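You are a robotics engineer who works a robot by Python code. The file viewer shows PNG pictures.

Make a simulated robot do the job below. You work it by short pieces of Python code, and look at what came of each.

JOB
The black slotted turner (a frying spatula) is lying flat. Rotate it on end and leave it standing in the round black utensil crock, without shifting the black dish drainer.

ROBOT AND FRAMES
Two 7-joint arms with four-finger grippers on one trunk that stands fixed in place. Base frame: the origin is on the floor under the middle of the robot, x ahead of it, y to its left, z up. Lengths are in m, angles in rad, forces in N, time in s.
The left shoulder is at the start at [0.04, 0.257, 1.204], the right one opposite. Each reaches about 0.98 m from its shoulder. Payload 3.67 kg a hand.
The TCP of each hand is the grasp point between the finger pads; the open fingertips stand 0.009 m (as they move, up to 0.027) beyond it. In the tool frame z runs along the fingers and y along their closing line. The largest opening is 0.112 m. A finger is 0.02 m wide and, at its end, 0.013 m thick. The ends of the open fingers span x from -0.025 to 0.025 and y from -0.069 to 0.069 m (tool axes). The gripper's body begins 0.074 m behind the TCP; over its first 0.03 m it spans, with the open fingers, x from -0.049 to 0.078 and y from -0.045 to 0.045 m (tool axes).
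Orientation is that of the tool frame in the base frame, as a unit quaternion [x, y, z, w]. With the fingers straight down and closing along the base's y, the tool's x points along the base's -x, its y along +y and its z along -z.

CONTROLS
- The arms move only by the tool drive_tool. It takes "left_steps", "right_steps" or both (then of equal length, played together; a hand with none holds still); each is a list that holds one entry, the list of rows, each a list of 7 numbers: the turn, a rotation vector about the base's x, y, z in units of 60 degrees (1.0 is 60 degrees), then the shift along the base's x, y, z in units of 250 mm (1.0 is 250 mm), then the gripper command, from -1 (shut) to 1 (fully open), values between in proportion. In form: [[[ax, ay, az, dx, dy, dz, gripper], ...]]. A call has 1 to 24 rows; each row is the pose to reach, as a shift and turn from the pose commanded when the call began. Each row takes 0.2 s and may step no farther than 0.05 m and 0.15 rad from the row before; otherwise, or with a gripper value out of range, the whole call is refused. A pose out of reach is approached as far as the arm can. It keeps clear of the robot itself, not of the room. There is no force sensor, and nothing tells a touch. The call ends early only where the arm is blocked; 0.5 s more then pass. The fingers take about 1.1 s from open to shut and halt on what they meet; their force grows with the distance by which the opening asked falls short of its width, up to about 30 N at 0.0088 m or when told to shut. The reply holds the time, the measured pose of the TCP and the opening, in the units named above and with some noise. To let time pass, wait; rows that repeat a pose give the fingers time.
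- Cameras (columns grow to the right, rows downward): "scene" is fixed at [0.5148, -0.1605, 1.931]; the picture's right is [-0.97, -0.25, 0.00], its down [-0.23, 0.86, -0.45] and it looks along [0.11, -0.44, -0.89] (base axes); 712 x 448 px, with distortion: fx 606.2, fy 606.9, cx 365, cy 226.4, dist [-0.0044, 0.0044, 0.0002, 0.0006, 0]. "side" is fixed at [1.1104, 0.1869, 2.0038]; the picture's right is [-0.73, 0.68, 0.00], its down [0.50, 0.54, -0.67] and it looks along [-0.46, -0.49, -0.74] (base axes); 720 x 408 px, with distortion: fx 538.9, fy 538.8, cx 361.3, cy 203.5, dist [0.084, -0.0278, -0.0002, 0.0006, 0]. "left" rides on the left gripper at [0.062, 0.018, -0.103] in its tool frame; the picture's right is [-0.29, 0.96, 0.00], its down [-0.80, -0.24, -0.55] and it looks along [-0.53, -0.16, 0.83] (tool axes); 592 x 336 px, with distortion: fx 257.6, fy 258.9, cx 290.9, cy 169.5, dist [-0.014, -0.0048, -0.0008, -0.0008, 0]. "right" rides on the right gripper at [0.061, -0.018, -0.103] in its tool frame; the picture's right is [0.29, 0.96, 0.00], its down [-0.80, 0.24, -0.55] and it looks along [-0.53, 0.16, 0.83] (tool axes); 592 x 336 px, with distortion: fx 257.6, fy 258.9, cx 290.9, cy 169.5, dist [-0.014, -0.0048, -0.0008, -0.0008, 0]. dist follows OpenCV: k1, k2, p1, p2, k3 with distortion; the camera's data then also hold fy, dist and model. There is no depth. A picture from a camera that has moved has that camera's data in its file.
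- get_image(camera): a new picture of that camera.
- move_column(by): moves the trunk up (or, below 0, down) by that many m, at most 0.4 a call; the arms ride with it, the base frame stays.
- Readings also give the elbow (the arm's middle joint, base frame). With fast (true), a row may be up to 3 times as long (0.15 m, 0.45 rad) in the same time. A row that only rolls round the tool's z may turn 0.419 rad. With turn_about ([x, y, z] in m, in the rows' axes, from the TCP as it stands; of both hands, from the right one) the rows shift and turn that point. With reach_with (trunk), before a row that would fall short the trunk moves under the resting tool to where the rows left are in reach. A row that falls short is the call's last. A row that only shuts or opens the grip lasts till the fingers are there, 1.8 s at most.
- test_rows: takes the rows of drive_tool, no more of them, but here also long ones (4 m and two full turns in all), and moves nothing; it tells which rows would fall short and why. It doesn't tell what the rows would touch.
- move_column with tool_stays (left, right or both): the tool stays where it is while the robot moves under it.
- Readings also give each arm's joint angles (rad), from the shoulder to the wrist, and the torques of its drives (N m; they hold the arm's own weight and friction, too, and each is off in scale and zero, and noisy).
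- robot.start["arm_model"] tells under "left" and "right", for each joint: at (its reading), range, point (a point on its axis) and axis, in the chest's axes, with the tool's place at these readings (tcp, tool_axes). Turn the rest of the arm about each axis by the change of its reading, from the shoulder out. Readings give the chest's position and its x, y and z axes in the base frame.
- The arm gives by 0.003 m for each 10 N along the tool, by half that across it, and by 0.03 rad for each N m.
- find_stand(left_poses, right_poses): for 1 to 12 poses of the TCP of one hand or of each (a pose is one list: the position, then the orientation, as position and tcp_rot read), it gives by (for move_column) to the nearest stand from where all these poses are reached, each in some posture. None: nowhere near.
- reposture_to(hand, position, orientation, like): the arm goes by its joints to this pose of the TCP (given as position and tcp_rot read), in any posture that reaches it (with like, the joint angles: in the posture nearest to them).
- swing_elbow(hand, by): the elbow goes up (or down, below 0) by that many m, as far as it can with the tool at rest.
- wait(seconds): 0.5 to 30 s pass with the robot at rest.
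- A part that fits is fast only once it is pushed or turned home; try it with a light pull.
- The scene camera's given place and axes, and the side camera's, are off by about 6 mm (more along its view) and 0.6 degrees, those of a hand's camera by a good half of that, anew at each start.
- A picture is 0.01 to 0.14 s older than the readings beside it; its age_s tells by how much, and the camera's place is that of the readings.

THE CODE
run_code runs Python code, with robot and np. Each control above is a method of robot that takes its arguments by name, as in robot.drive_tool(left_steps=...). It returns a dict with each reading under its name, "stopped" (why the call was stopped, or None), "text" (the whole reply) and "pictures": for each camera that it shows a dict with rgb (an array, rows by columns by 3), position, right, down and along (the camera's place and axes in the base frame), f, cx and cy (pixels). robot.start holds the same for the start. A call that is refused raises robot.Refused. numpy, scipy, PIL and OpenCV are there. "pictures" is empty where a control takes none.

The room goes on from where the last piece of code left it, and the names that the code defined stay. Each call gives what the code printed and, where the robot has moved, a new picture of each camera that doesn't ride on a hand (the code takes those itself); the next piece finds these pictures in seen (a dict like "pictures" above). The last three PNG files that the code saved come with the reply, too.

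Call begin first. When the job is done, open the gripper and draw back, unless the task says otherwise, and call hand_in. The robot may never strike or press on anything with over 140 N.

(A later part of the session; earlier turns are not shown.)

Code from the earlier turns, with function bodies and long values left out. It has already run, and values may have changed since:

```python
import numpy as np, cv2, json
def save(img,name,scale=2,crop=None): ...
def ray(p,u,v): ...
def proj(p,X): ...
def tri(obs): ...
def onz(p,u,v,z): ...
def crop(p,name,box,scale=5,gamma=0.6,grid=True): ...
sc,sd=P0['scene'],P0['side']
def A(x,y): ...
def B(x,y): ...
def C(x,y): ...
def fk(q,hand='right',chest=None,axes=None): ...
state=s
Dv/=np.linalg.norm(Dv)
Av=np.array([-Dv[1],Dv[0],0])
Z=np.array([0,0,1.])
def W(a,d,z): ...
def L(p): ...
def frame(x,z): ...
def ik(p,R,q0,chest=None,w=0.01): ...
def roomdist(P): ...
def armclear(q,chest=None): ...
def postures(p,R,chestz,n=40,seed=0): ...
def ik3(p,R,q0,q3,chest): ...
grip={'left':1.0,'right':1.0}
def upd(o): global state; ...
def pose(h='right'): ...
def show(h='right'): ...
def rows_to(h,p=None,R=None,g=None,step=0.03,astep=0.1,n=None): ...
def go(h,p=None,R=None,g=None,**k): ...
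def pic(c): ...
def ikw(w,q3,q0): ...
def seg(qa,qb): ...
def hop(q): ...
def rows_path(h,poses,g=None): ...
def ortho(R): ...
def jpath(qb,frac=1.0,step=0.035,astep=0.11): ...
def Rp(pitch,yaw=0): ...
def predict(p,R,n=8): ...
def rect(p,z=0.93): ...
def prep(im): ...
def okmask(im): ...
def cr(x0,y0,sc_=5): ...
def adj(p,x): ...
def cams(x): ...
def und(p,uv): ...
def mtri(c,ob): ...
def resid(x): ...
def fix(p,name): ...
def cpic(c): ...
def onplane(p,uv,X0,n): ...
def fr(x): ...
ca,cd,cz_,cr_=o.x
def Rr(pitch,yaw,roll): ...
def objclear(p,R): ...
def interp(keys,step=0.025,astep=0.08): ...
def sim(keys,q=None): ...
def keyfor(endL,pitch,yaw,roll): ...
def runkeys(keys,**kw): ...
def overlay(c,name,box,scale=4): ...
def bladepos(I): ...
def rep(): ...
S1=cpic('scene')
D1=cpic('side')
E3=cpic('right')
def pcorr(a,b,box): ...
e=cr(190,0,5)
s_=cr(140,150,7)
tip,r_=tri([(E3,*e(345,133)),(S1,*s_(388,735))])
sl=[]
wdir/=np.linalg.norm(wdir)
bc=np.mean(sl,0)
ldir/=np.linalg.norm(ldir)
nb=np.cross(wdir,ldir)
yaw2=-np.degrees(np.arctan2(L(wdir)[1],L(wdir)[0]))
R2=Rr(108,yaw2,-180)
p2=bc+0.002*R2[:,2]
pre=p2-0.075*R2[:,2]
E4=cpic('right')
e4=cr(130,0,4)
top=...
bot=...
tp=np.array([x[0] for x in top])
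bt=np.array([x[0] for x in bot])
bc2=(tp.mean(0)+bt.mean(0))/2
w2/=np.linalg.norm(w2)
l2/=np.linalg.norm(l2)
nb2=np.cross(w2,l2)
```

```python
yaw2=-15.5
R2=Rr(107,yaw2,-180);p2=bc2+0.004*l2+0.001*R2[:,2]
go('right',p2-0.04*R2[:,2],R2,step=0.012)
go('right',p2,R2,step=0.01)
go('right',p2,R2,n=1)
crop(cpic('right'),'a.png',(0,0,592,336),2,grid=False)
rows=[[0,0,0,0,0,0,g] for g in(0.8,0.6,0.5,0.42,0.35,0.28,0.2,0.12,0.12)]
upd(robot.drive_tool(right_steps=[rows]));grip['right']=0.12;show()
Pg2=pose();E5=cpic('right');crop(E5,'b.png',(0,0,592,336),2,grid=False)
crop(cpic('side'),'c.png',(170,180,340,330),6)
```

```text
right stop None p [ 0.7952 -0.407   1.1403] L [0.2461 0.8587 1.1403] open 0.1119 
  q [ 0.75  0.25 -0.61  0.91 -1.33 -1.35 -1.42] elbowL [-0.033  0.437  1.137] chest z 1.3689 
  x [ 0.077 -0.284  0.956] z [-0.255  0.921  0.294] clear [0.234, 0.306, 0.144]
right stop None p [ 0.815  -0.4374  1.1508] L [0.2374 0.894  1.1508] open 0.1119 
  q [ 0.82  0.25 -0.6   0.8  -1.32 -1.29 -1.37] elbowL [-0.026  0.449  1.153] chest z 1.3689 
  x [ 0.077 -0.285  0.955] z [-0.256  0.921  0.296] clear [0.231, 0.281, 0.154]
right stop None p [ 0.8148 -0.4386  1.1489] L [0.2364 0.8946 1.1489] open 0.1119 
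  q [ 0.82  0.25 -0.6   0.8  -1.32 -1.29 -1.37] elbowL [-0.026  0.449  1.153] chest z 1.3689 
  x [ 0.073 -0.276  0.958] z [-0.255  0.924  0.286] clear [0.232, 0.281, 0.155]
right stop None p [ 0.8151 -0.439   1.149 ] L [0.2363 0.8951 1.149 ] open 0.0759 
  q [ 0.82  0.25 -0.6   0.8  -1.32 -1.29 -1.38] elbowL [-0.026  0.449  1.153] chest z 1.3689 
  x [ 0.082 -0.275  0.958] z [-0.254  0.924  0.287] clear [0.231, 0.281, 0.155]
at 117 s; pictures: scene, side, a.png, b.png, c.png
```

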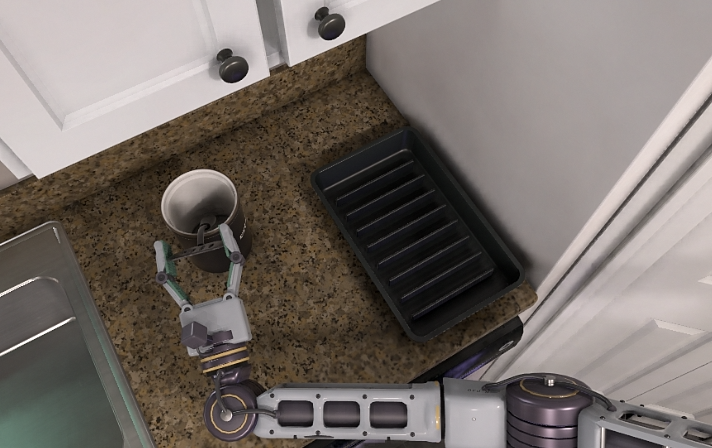

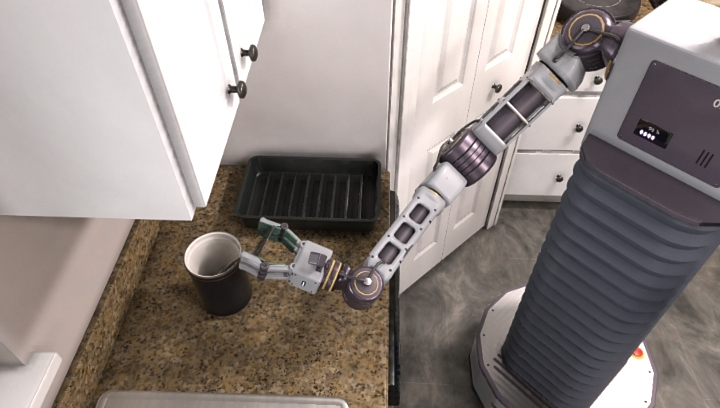

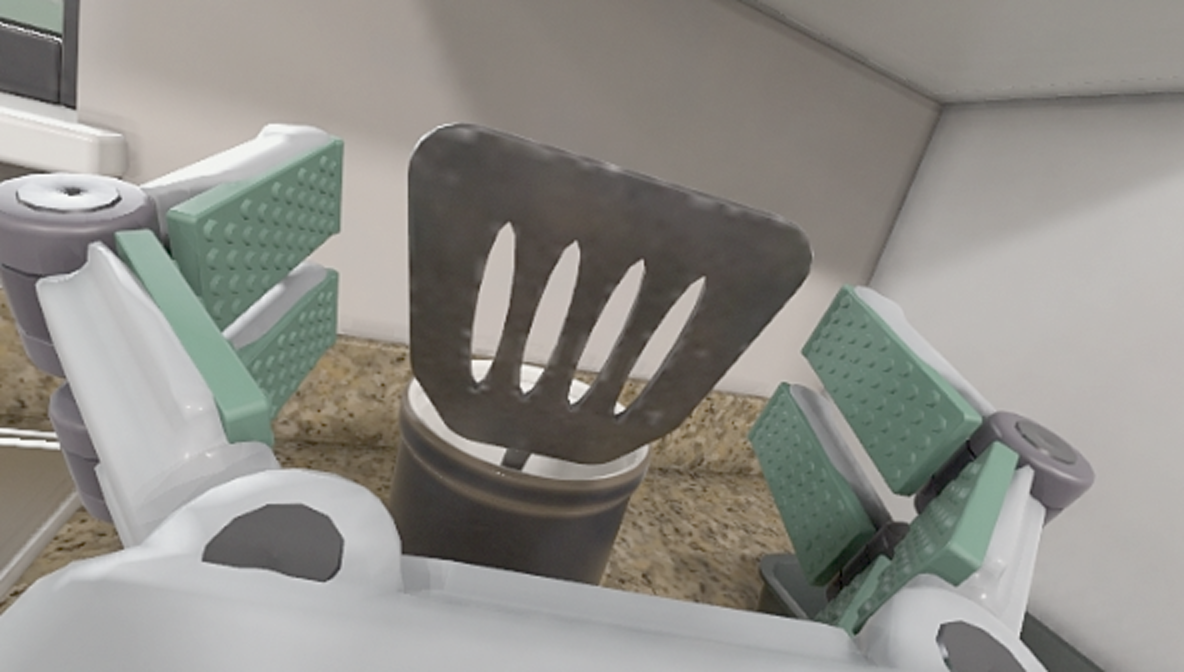

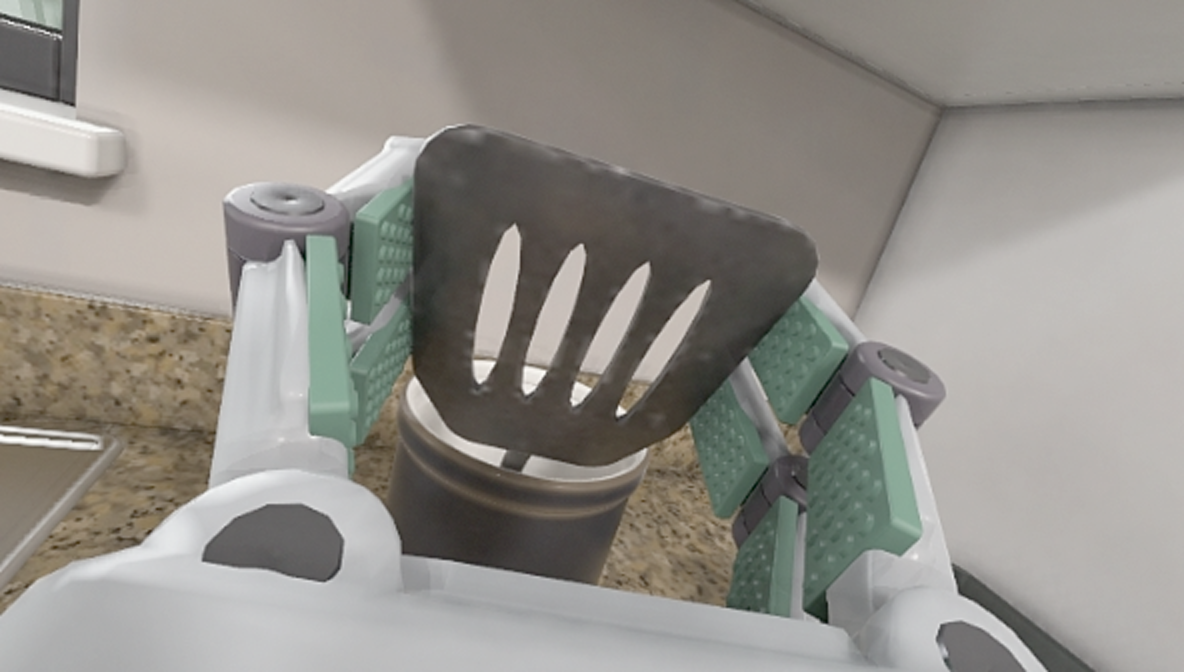

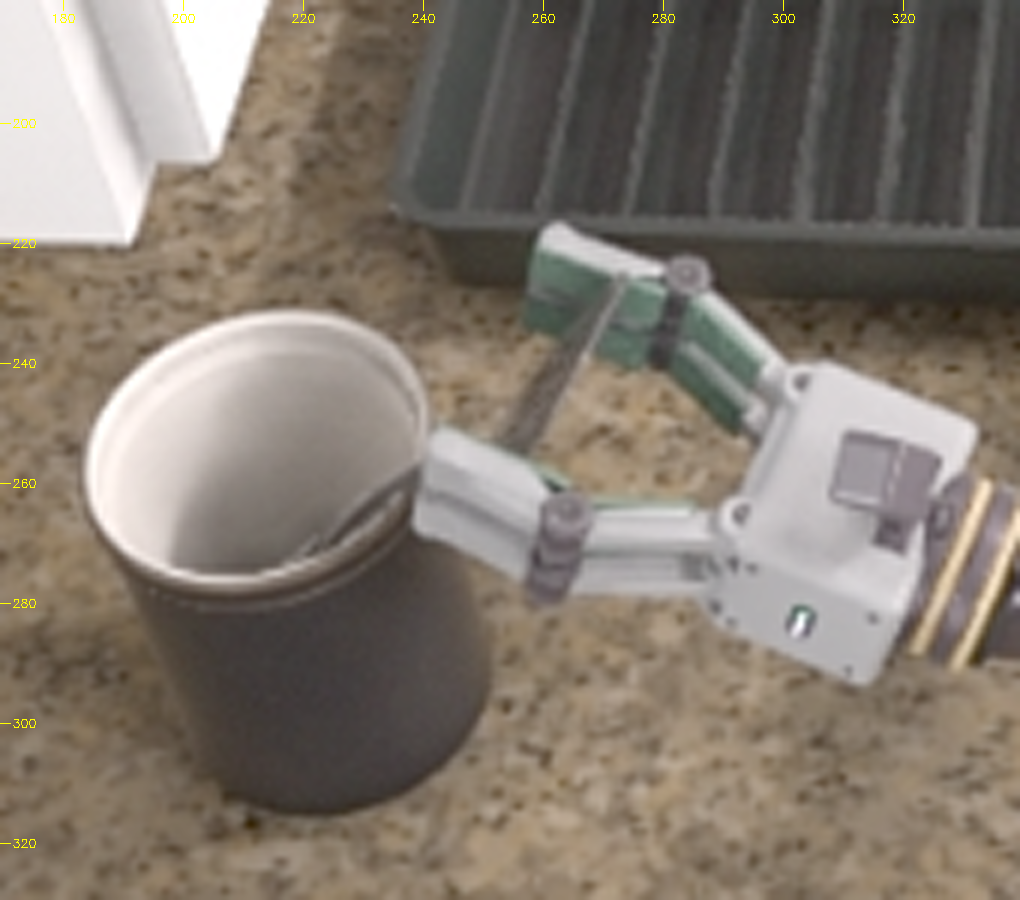

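```python
yw=np.radians(yaw2);dh=Dv*np.cos(yw)+Av*np.sin(yw);wh=np.cross(Z,dh);C0=W(ca,cd,0)
tip2=bc2+0.0445*l2
u=np.cos(np.radians(36.3))*Z-np.sin(np.radians(36.3))*dh;nc=np.cross(wh,u);nc*=np.sign(nc@dh)   # toward convex side
E0=tip2-0.329*u
ss=np.arange(0.125,0.235,0.002);hh=np.interp(ss,[0.122,0.148,0.168,0.198,0.213,0.238],[0.004,0.007,0.008,0.005,0.002,-0.005])-0.003
neckW=E0+ss[:,None]*u+hh[:,None]*nc
pH,RH=Pg2
Et=RH.T@(E0-pH);Nt=(neckW-pH)@RH;Ut=RH.T@u
rimprof=np.array([[0.0533,1.0604],[0.056,1.071],[0.057,1.0735],[0.058,1.075]])
def gap(p,R):
    N=p+Nt@R.T;r_=np.linalg.norm((N-C0)[:,:2],axis=1)
    return np.array([a-np.interp(b,N[:,2],r_) for a,b in rimprof]).round(4)
def st(p,R):
    E=p+R@Et;return 'end rho %.4f lat %.4f z %.4f lean %.1f'%((E-C0)@dh,(E-C0)@wh,E[2],np.degrees(np.arccos((R@Ut)[2]))),gap(p,R)
def key2(rho,lat,z,pitch):
    R=Rr(pitch,yaw2,-180);return C0+rho*dh+lat*wh+z*Z-R@Et,R
print(st(pH,RH))
ka=np.array([(E0-C0)@dh-0.003,(E0-C0)@wh,E0[2]+0.007,106.0]);kb=np.array([-0.003,0,E0[2]+0.008,89.5])
path=[key2(*ka)]+[key2(*(ka+(kb-ka)*t)) for t in np.arange(1,13)/12]
q=np.array(state['right_joint angles'])
for p,R in path[::2]:
    q,e_=ik(p,R,q);print(st(p,R),L(p).round(3),q.round(2),round(e_,3),armclear(q))
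print(robot.test_rows(right_steps=[rows_path('right',path)])['text'])
print(st(*key2(-0.008,0,E0[2],89.5)))
```

```text
('end rho 0.0484 lat 0.0081 z 0.9186 lean 36.3', array([ 0.0025, -0.0043, -0.0055, -0.0058]))
('end rho 0.0454 lat 0.0081 z 0.9256 lean 35.6', array([0.0073, 0.0019, 0.0007, 0.0004])) [0.235 0.895 1.158] [ 0.83  0.25 -0.59  0.8  -1.31 -1.27 -1.39] 0.0 [0.232, 0.274, 0.162]
('end rho 0.0373 lat 0.0068 z 0.9258 lean 32.9', array([0.0085, 0.0049, 0.0039, 0.0037])) [0.233 0.897 1.166] [ 0.82  0.26 -0.56  0.86 -1.26 -1.26 -1.46] 0.0 [0.227, 0.262, 0.18]
('end rho 0.0293 lat 0.0054 z 0.9259 lean 30.1', array([0.0092, 0.0065, 0.0061, 0.0062])) [0.231 0.901 1.173] [ 0.81  0.27 -0.53  0.91 -1.21 -1.25 -1.52] 0.0 [0.224, 0.251, 0.198]
('end rho 0.0212 lat 0.0041 z 0.9261 lean 27.4', array([0.0094, 0.0073, 0.0072, 0.0075])) [0.228 0.904 1.18 ] [ 0.81  0.27 -0.5   0.95 -1.16 -1.24 -1.59] 0.0 [0.222, 0.24, 0.215]
('end rho 0.0131 lat 0.0027 z 0.9263 lean 24.6', array([0.009 , 0.0077, 0.0077, 0.0081])) [0.226 0.908 1.187] [ 0.81  0.27 -0.47  0.98 -1.11 -1.23 -1.65] 0.0 [0.22, 0.229, 0.227]
('end rho 0.0051 lat 0.0014 z 0.9264 lean 21.9', array([0.0083, 0.0077, 0.0078, 0.0083])) [0.223 0.912 1.192] [ 0.82  0.28 -0.44  1.   -1.06 -1.22 -1.7 ] 0.0 [0.22, 0.218, 0.237]
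('end rho -0.0030 lat -0.0000 z 0.9266 lean 19.1', array([0.0072, 0.0074, 0.0076, 0.0082])) [0.221 0.916 1.197] [ 0.82  0.27 -0.41  1.02 -1.01 -1.22 -1.76] 0.0 [0.219, 0.208, 0.245]
every row is in reach
('end rho -0.0080 lat 0.0000 z 0.9186 lean 19.1', array([0.0004, 0.    , 0.0003, 0.0009]))
at 117 s; pictures: scene, side
```

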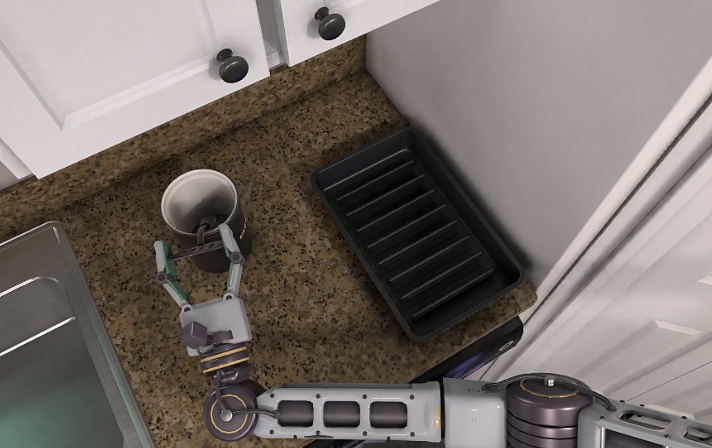

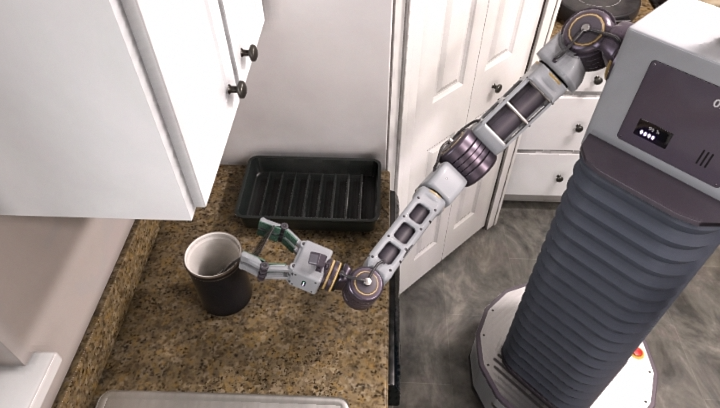

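```python
upd(robot.drive_tool(right_steps=[rows_path('right',[path[0]]+path)]));show()
print(st(*pose()),state['right_joint torques'])
E6=cpic('right');crop(E6,'a.png',(0,0,592,336),2,grid=False)
print('blade shift',pcorr(E5,E6,(224,90,368,186)))
D2=cpic('side');crop(D2,'b.png',(170,180,340,330),6)
S2=cpic('scene');crop(S2,'c.png',(140,150,280,290),7)
```

```text
right stop None p [ 0.8198 -0.464   1.1978] L [0.2213 0.9156 1.1978] open 0.0759 
  q [ 0.81  0.28 -0.4   1.06 -1.01 -1.24 -1.77] elbowL [-0.04   0.457  1.155] chest z 1.3689 
  x [-0.002  0.008  1.   ] z [-0.269  0.963 -0.008] clear [0.217, 0.206, 0.245]
('end rho -0.0034 lat 0.0003 z 0.9271 lean 19.1', array([0.0069, 0.007 , 0.0073, 0.0079])) [38.41, 5.08, 4.5, 15.49, -1.44, 0.49, 0.2]
blade shift [-0.   -0.04]
at 120 s; pictures: scene, side, a.png, b.png, c.png
```

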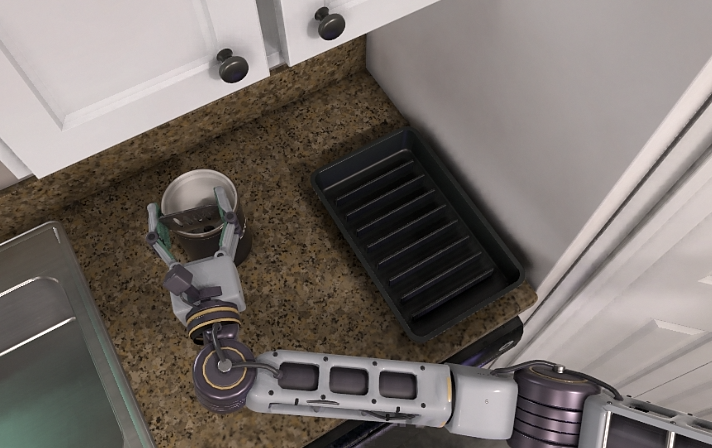

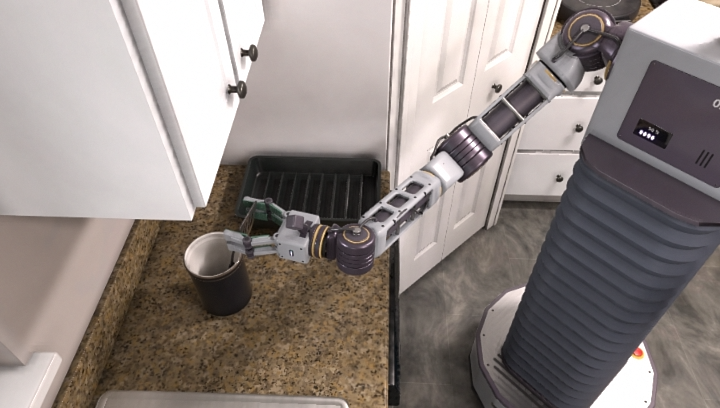

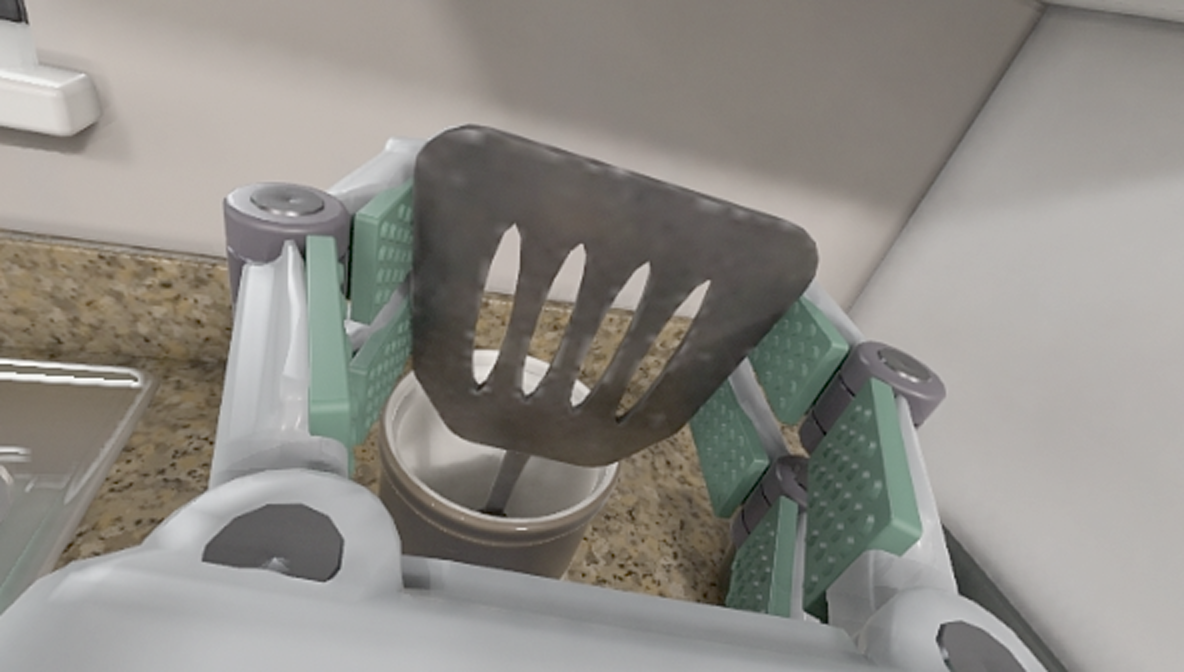

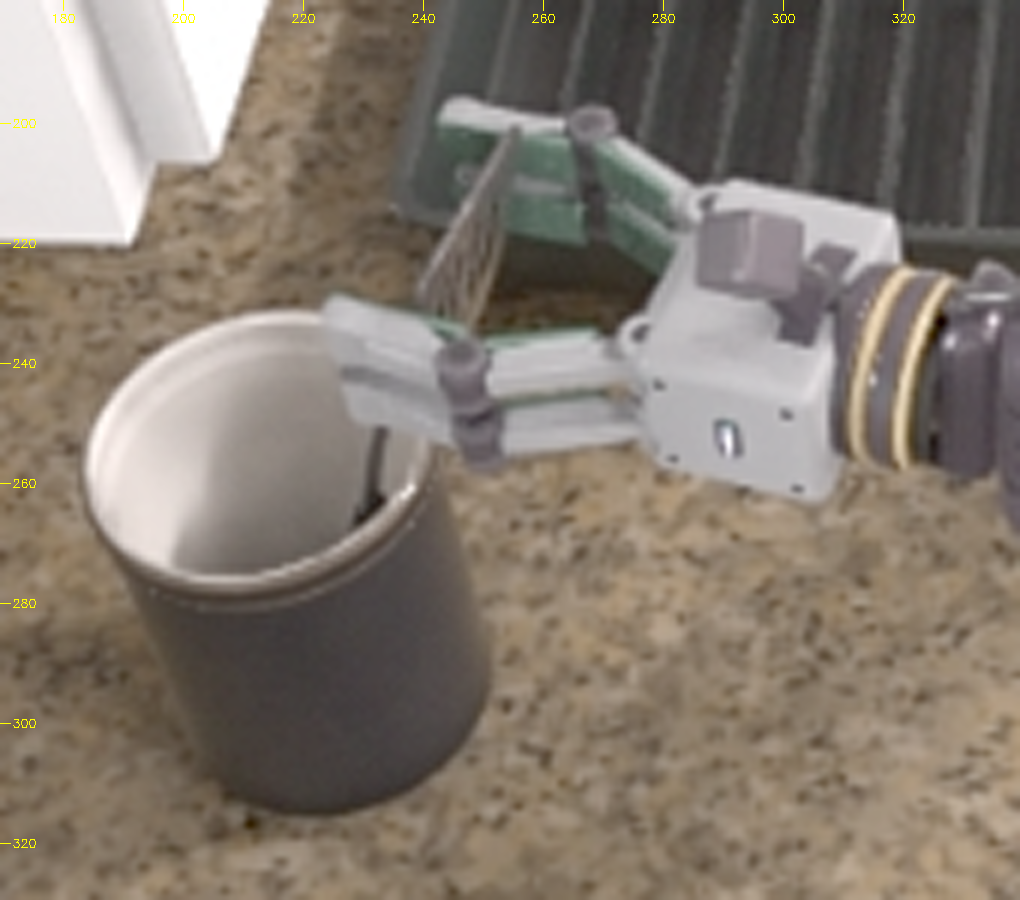

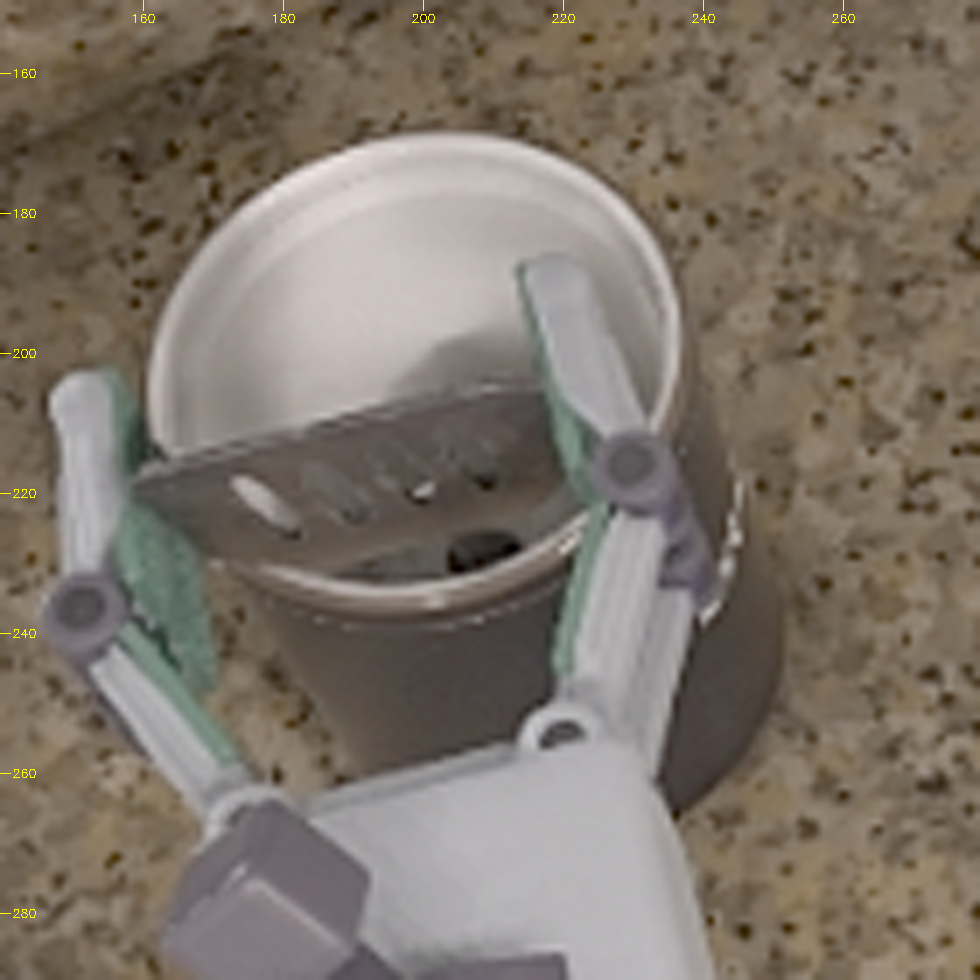

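```python
d2=cr(170,180,6)
X,r_=tri([(E6,492/2-.5,511/2-.5),(D2,*d2(374,500)),(S2,*s_(482,552))])
p,R=pose();M=p+R@(RH.T@(E0+0.123*u+0.004*nc-pH))
f=lambda X:np.round([(X-C0)@dh,(X-C0)@wh,X[2]],4)
print(f(X),r_,f(M))
for uv in((376,470),(380,435)): print(f(onplane(D2,d2(*uv),X,wh)))
print([f(n) for n in (p+Nt@R.T)[::8]])
crop(E6,'a.png',(180,190,320,290),8)
crop(D2,'b.png',(205,235,255,285),18)
```

```text
[-0.0395 -0.0025  1.0502] [0.0013, 0.001, 0.0002] [-4.0000e-02 -2.0000e-04  1.0446e+00]
[-0.0437 -0.0025  1.0714]
[-0.0497 -0.0025  1.0942]
[array([-4.3100e-02, -2.0000e-04,  1.0457e+00]), array([-4.6600e-02, -3.0000e-04,  1.0614e+00]), array([-5.0700e-02, -4.0000e-04,  1.0769e+00]), array([-5.590e-02, -4.000e-04,  1.092e+00]), array([-6.2700e-02, -5.0000e-04,  1.1066e+00]), array([-7.010e-02, -5.000e-04,  1.121e+00]), array([-7.9000e-02, -6.0000e-04,  1.1348e+00])]
at 120 s; pictures: a.png, b.png
```

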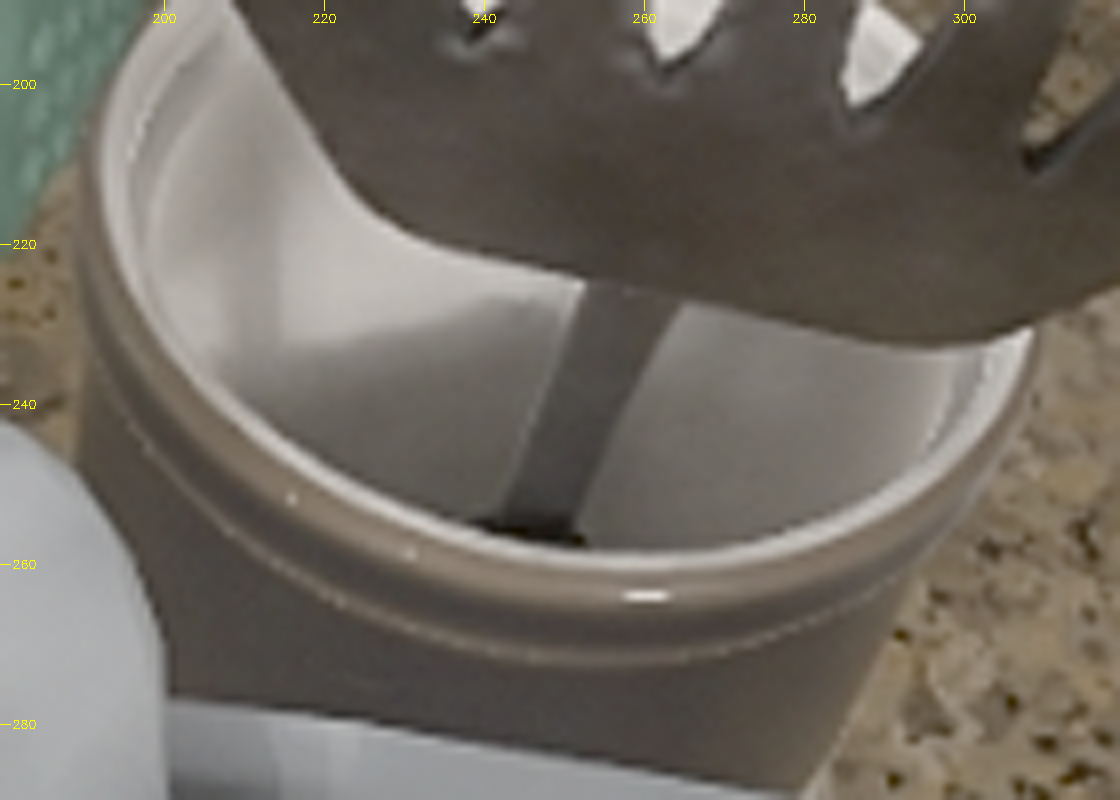

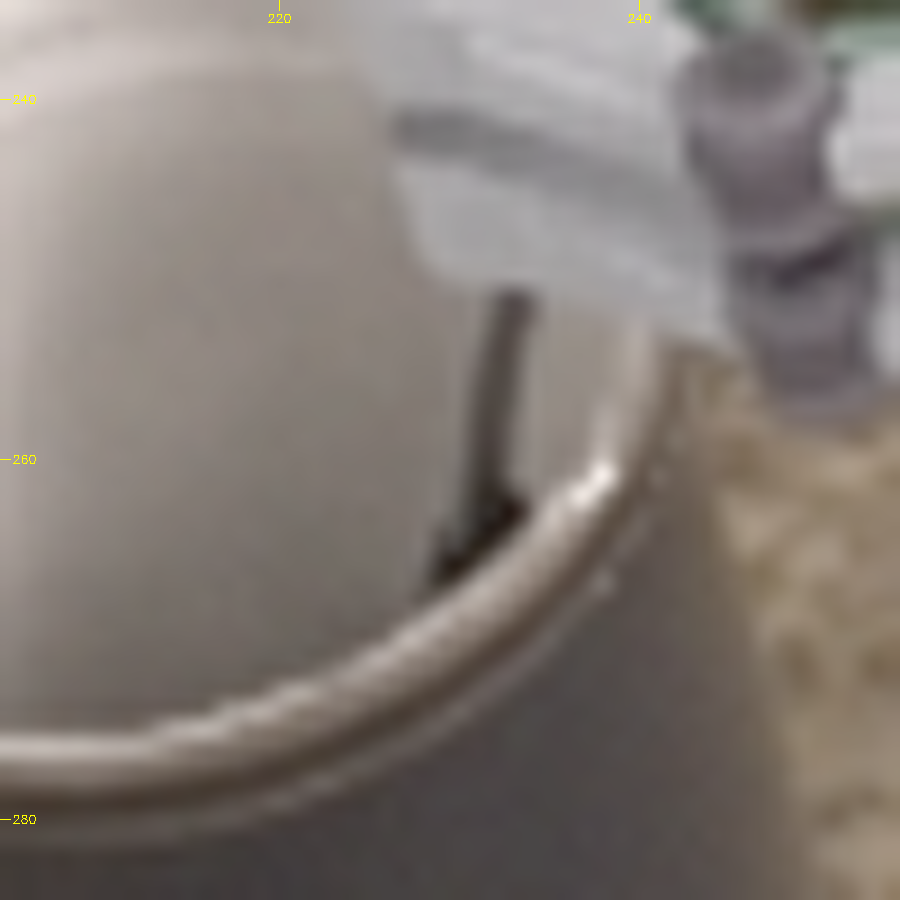

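```python
def stepv(v):
    upd(robot.drive_tool(right_steps=[[[0,0,0,*(np.array(v)/0.25).tolist(),grip['right']]]]))
    I=pic('right');b=pcorr(E6,I,(224,90,368,186));n=pcorr(E6,I,(236,60,380,124))
    print(st(*pose())[0],'tq',state['right_joint torques'][3:],'blade',b,n);return b,n
stepv(-0.006*dh-0.002*Z+0.001*wh)
t0=np.array(state['right_joint torques'])
for i in range(8):
    b,n=stepv(-0.0015*Z)
    if abs(state['right_joint torques'][4]-t0[4])>0.35 or np.abs(b).max()>0.3: break
crop(cpic('right'),'a.png',(180,150,340,290),7)
crop(cpic('side'),'b.png',(205,235,255,285),18)
```

```text
end rho -0.0095 lat 0.0012 z 0.9250 lean 19.1 tq [15.79, -1.69, 0.52, 0.31] blade [ 0.24 -0.44] [0.   0.01]
end rho -0.0096 lat 0.0034 z 0.9232 lean 19.2 tq [16.26, -1.48, 0.51, 0.21] blade [-0.21  0.33] [-0.04 -0.05]
at 121 s; pictures: scene, side, a.png, b.png
```

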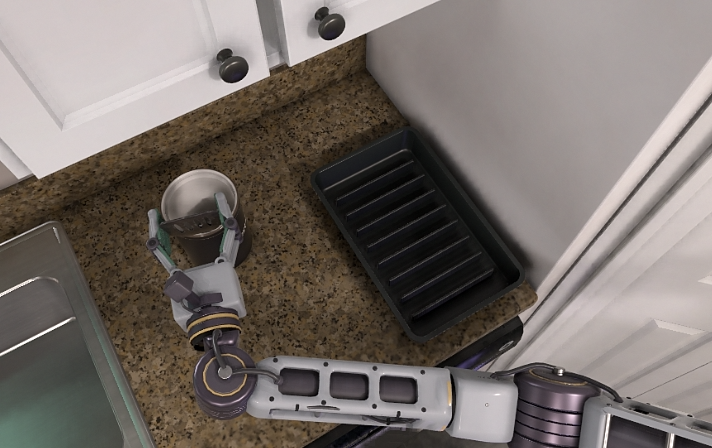

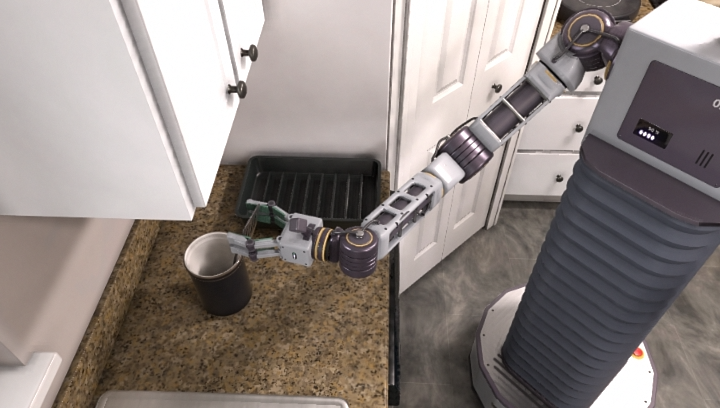

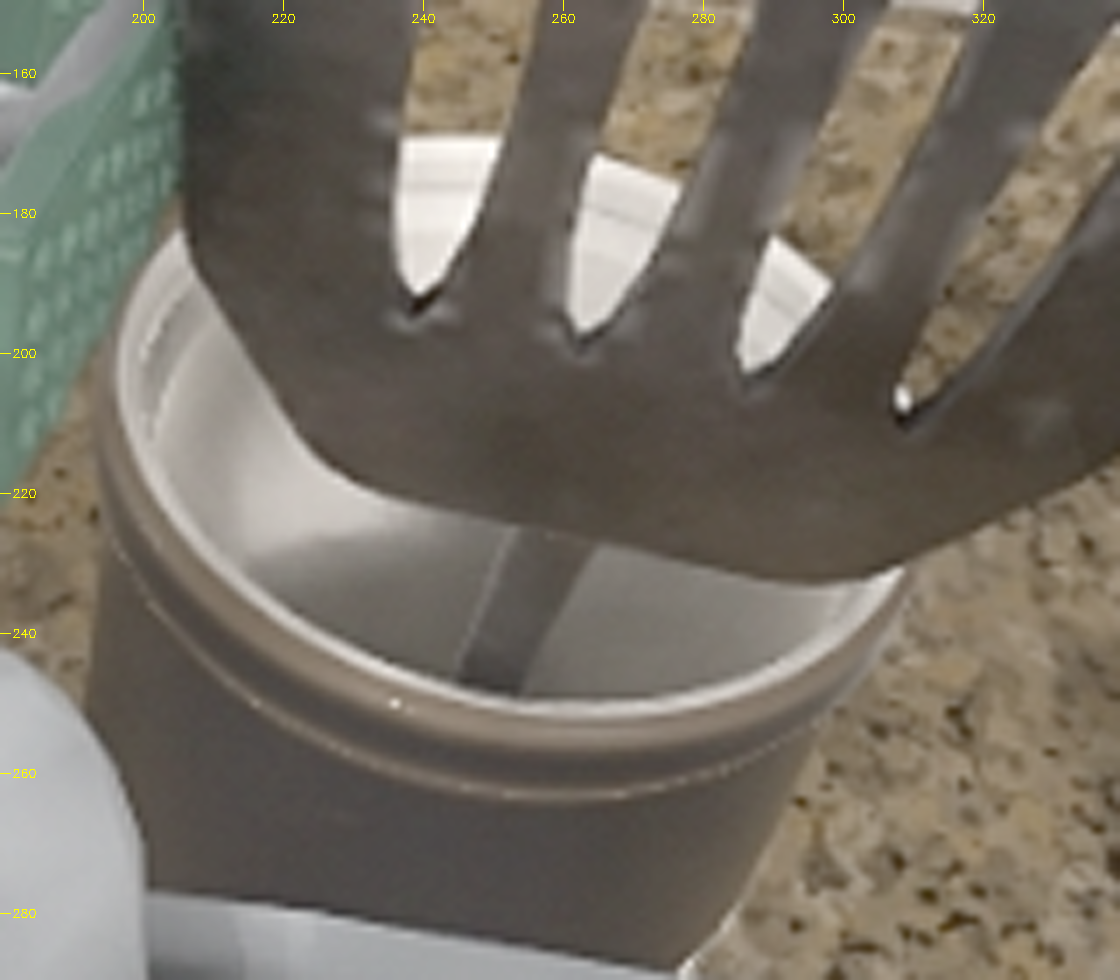

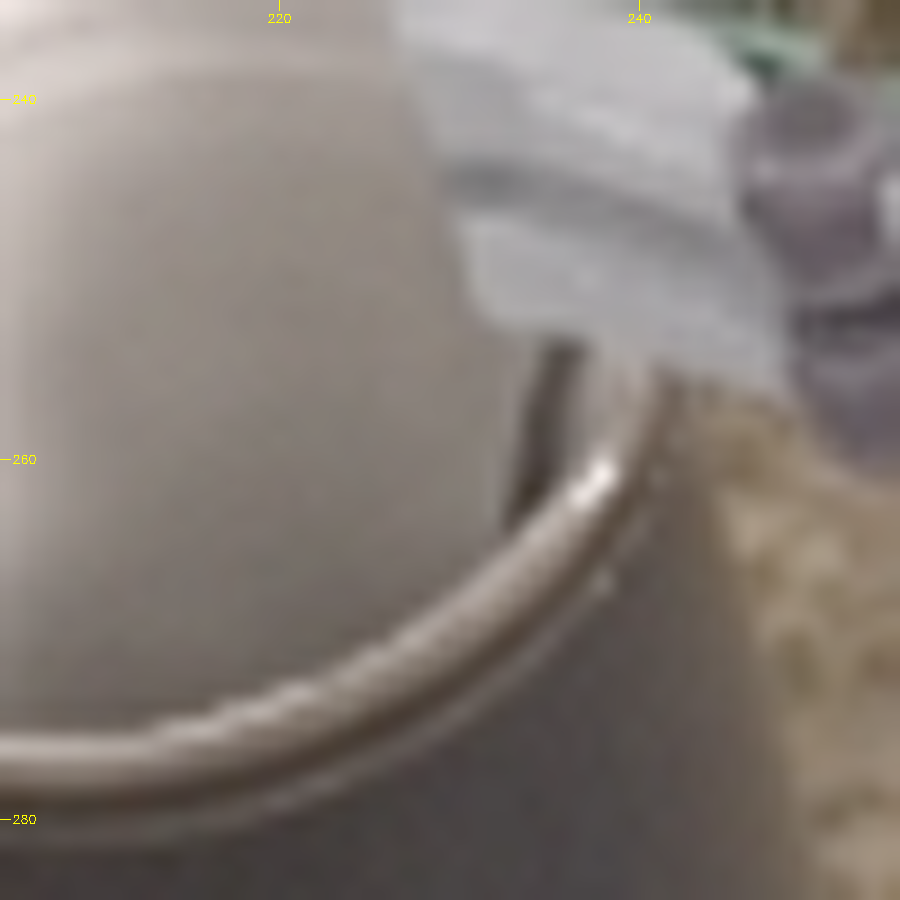

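```python
for i in range(6):
    b,n=stepv(-0.0015*Z)
    if state['right_joint torques'][4]>-1.1 or np.abs(n).max()>0.25: break
E7=cpic('right');crop(E7,'a.png',(180,150,340,290),7)
crop(cpic('side'),'b.png',(205,235,255,285),18)
```

```text
end rho -0.0082 lat 0.0033 z 0.9217 lean 19.2 tq [15.78, -1.47, 0.62, 0.35] blade [-0.27  0.36] [ 0. -0.]
end rho -0.0083 lat 0.0023 z 0.9206 lean 19.1 tq [16.05, -1.67, 0.44, 0.33] blade [-0.26  0.35] [-0.03 -0.06]
end rho -0.0087 lat 0.0037 z 0.9184 lean 19.2 tq [16.01, -1.65, 0.5, 0.37] blade [-0.04  0.13] [0.06 0.03]
end rho -0.0078 lat 0.0035 z 0.9185 lean 19.3 tq [13.42, -1.0, 0.55, 0.35] blade [-0.04  0.18] [ 0.01 -0.01]
at 123 s; pictures: scene, side, a.png, b.png
```

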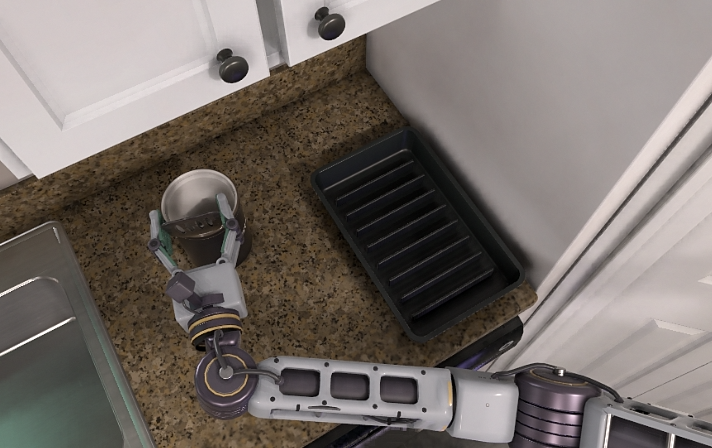

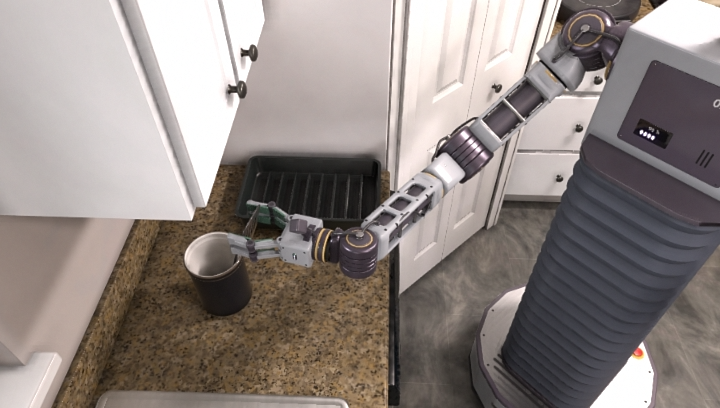

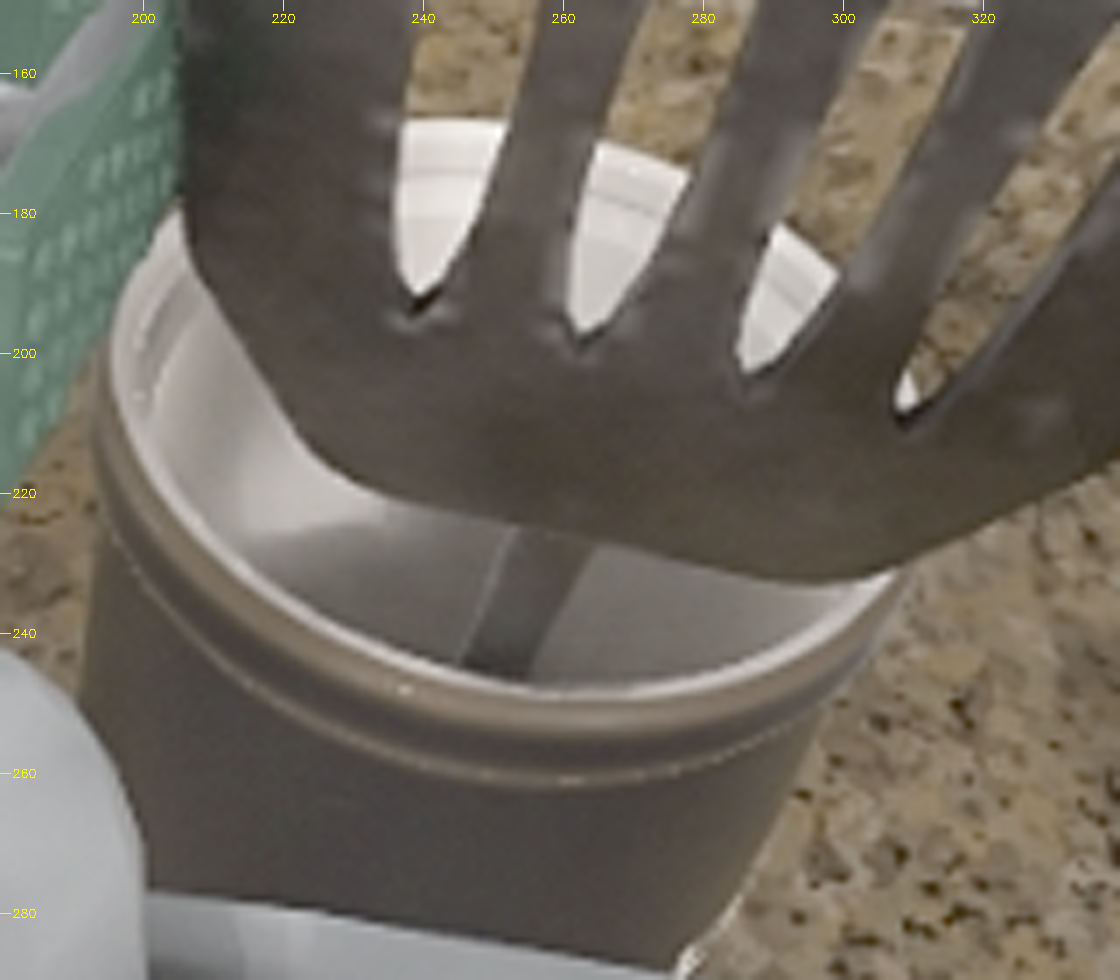

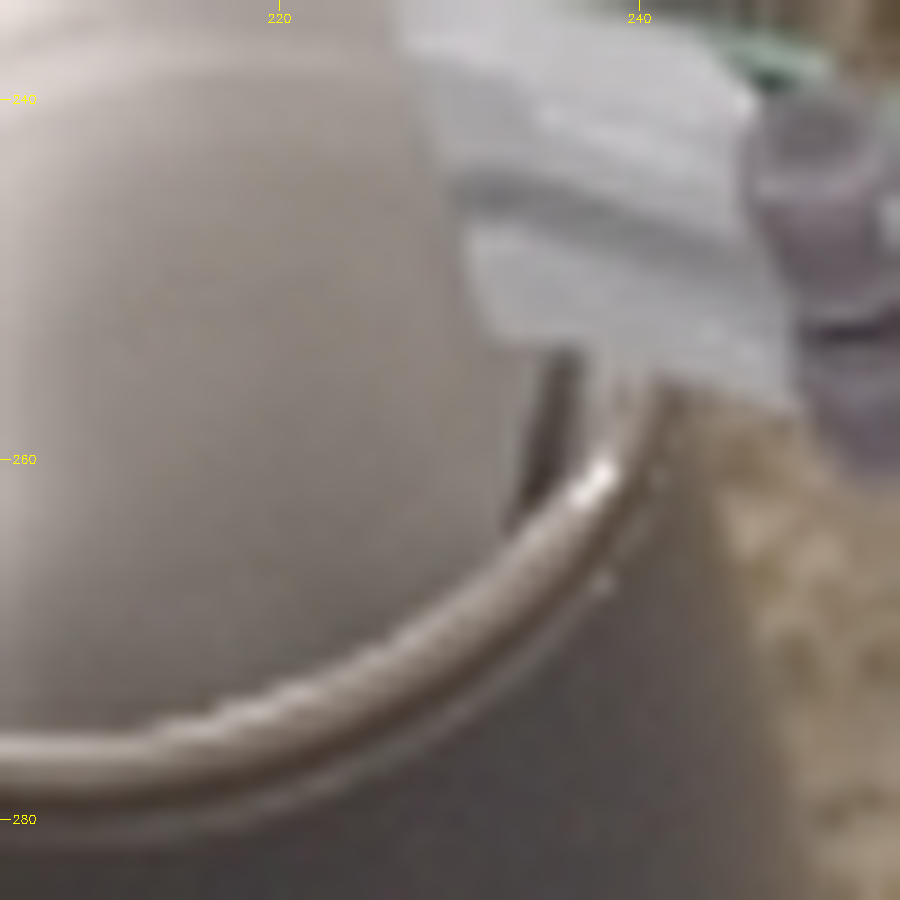

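```python
rows=[[0,0,0,0,0,0,g] for g in(0.2,0.27,0.34,0.41,0.48)]
upd(robot.drive_tool(right_steps=[rows]));grip['right']=0.48
upd(robot.wait(seconds=1.5));show()
E8=cpic('right');print(pcorr(E7,E8,(236,60,380,124)));crop(E8,'a.png',(0,0,592,336),2,grid=False)
rows=[[0,0,0,0,0,0,g] for g in(0.6,0.8,1.0)]
upd(robot.drive_tool(right_steps=[rows]));grip['right']=1.0
upd(robot.wait(seconds=1.5));show()
E9=cpic('right');print(pcorr(E8,E9,(236,60,380,124)));crop(E9,'b.png',(0,0,592,336),2,grid=False)
```

```text
right stop None p [ 0.8177 -0.4608  1.1878] L [0.2222 0.9119 1.1878] open 0.0826 
  q [ 0.8   0.27 -0.41  1.06 -1.02 -1.24 -1.75] elbowL [-0.041  0.455  1.152] chest z 1.3689 
  x [-0.01   0.007  1.   ] z [-0.27   0.963 -0.009] clear [0.22, 0.217, 0.239]
[-14.59   6.32]
right stop None p [ 0.8182 -0.4604  1.1881] L [0.2228 0.912  1.1881] open 0.1121 
  q [ 0.8   0.27 -0.41  1.06 -1.02 -1.24 -1.75] elbowL [-0.041  0.455  1.151] chest z 1.3689 
  x [-0.004  0.007  1.   ] z [-0.27   0.963 -0.008] clear [0.22, 0.216, 0.24]
[-0.21 -0.03]
at 129 s; pictures: scene, side, a.png, b.png
```

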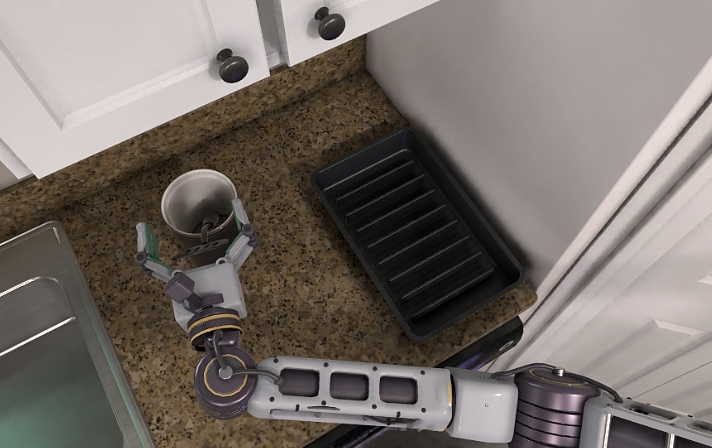

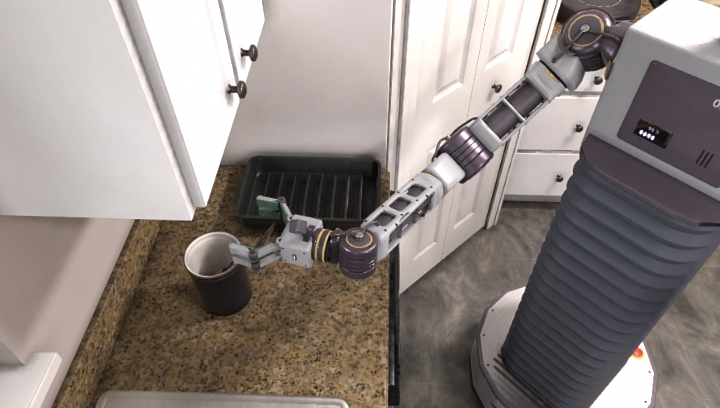

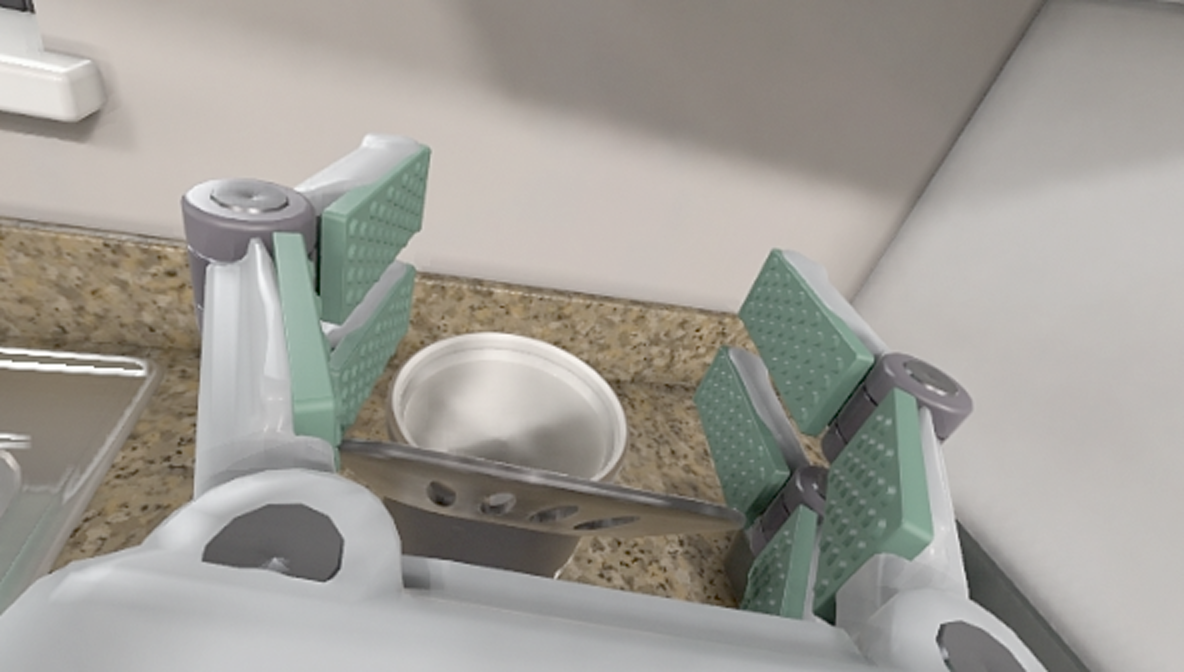

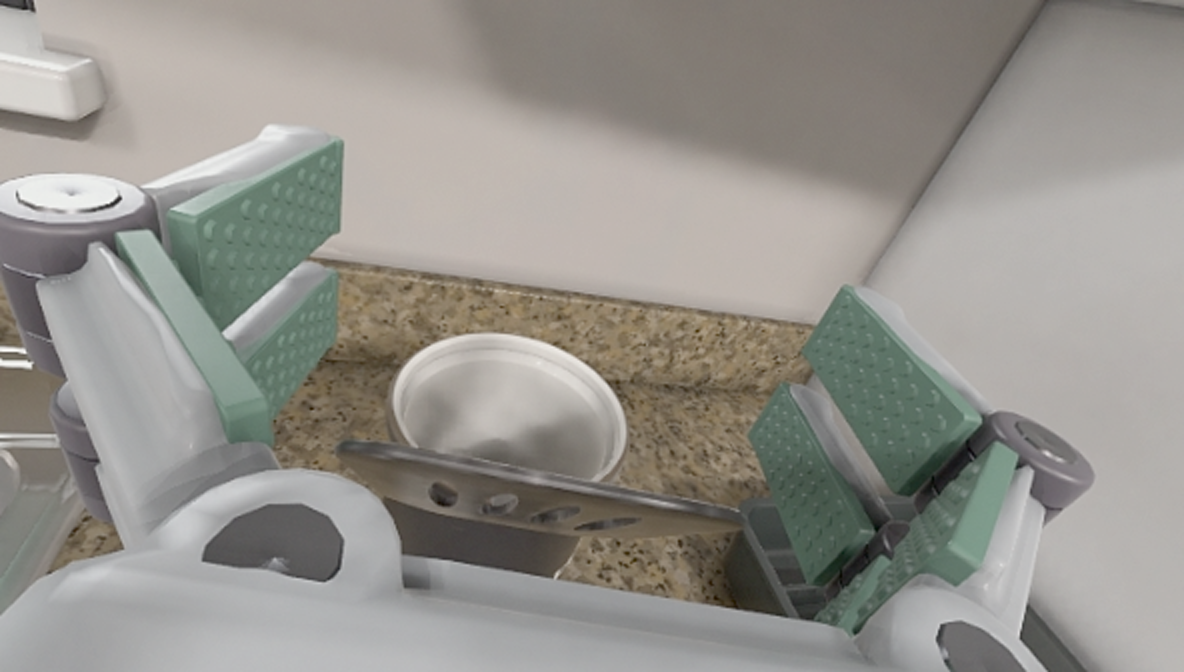

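```python
p,R=pose()
print([ (R.T@(onz(E9,*uv,1.182)-p)).round(4) for uv in((169,225),(372,259))])
go('right',p-0.11*dh+0.003*Z,R,step=0.012)
E10=cpic('right');crop(E10,'a.png',(150,60,420,300),4)
R2=Rr(109,yaw2,-180);p2=bc2+0.004*l2+0.001*R2[:,2];pre=p2-0.07*R2[:,2]
go('right',W(0.255,0.81,1.14),Rr(100,yaw2,-180),step=0.02,astep=0.06)
go('right',pre,R2,step=0.02,astep=0.06)
E11=cpic('right');crop(E11,'b.png',(130,0,470,280),4)
S3=cpic('scene');crop(S3,'c.png',(140,150,280,290),7)
```

```text
[array([-0.0065, -0.0379, -0.0438]), array([-0.0063,  0.0336, -0.0411])]
right stop None p [ 0.7608 -0.3645  1.1904] L [0.2536 0.8046 1.1904] open 0.1121 
  q [ 0.66  0.22 -0.47  1.34 -1.07 -1.44 -1.85] elbowL [-0.043  0.415  1.114] chest z 1.3689 
  x [-0.005  0.009  1.   ] z [-0.269  0.963 -0.01 ] clear [0.242, 0.28, 0.242]
right stop None p [ 0.7661 -0.3658  1.14  ] L [0.2563 0.8093 1.14  ] open 0.1121 
  q [ 0.65  0.23 -0.57  1.15 -1.24 -1.41 -1.6 ] elbowL [-0.05   0.417  1.109] chest z 1.3689 
  x [ 0.045 -0.166  0.985] z [-0.263  0.949  0.172] clear [0.238, 0.326, 0.17]
right stop None p [ 0.781  -0.3831  1.1283] L [0.2538 0.832  1.1283] open 0.1121 
  q [ 0.72  0.23 -0.64  0.93 -1.37 -1.4  -1.4 ] elbowL [-0.035  0.429  1.125] chest z 1.3689 
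  x [ 0.088 -0.315  0.945] z [-0.253  0.911  0.327] clear [0.241, 0.332, 0.126]
at 134 s; pictures: scene, side, a.png, b.png, c.png
```

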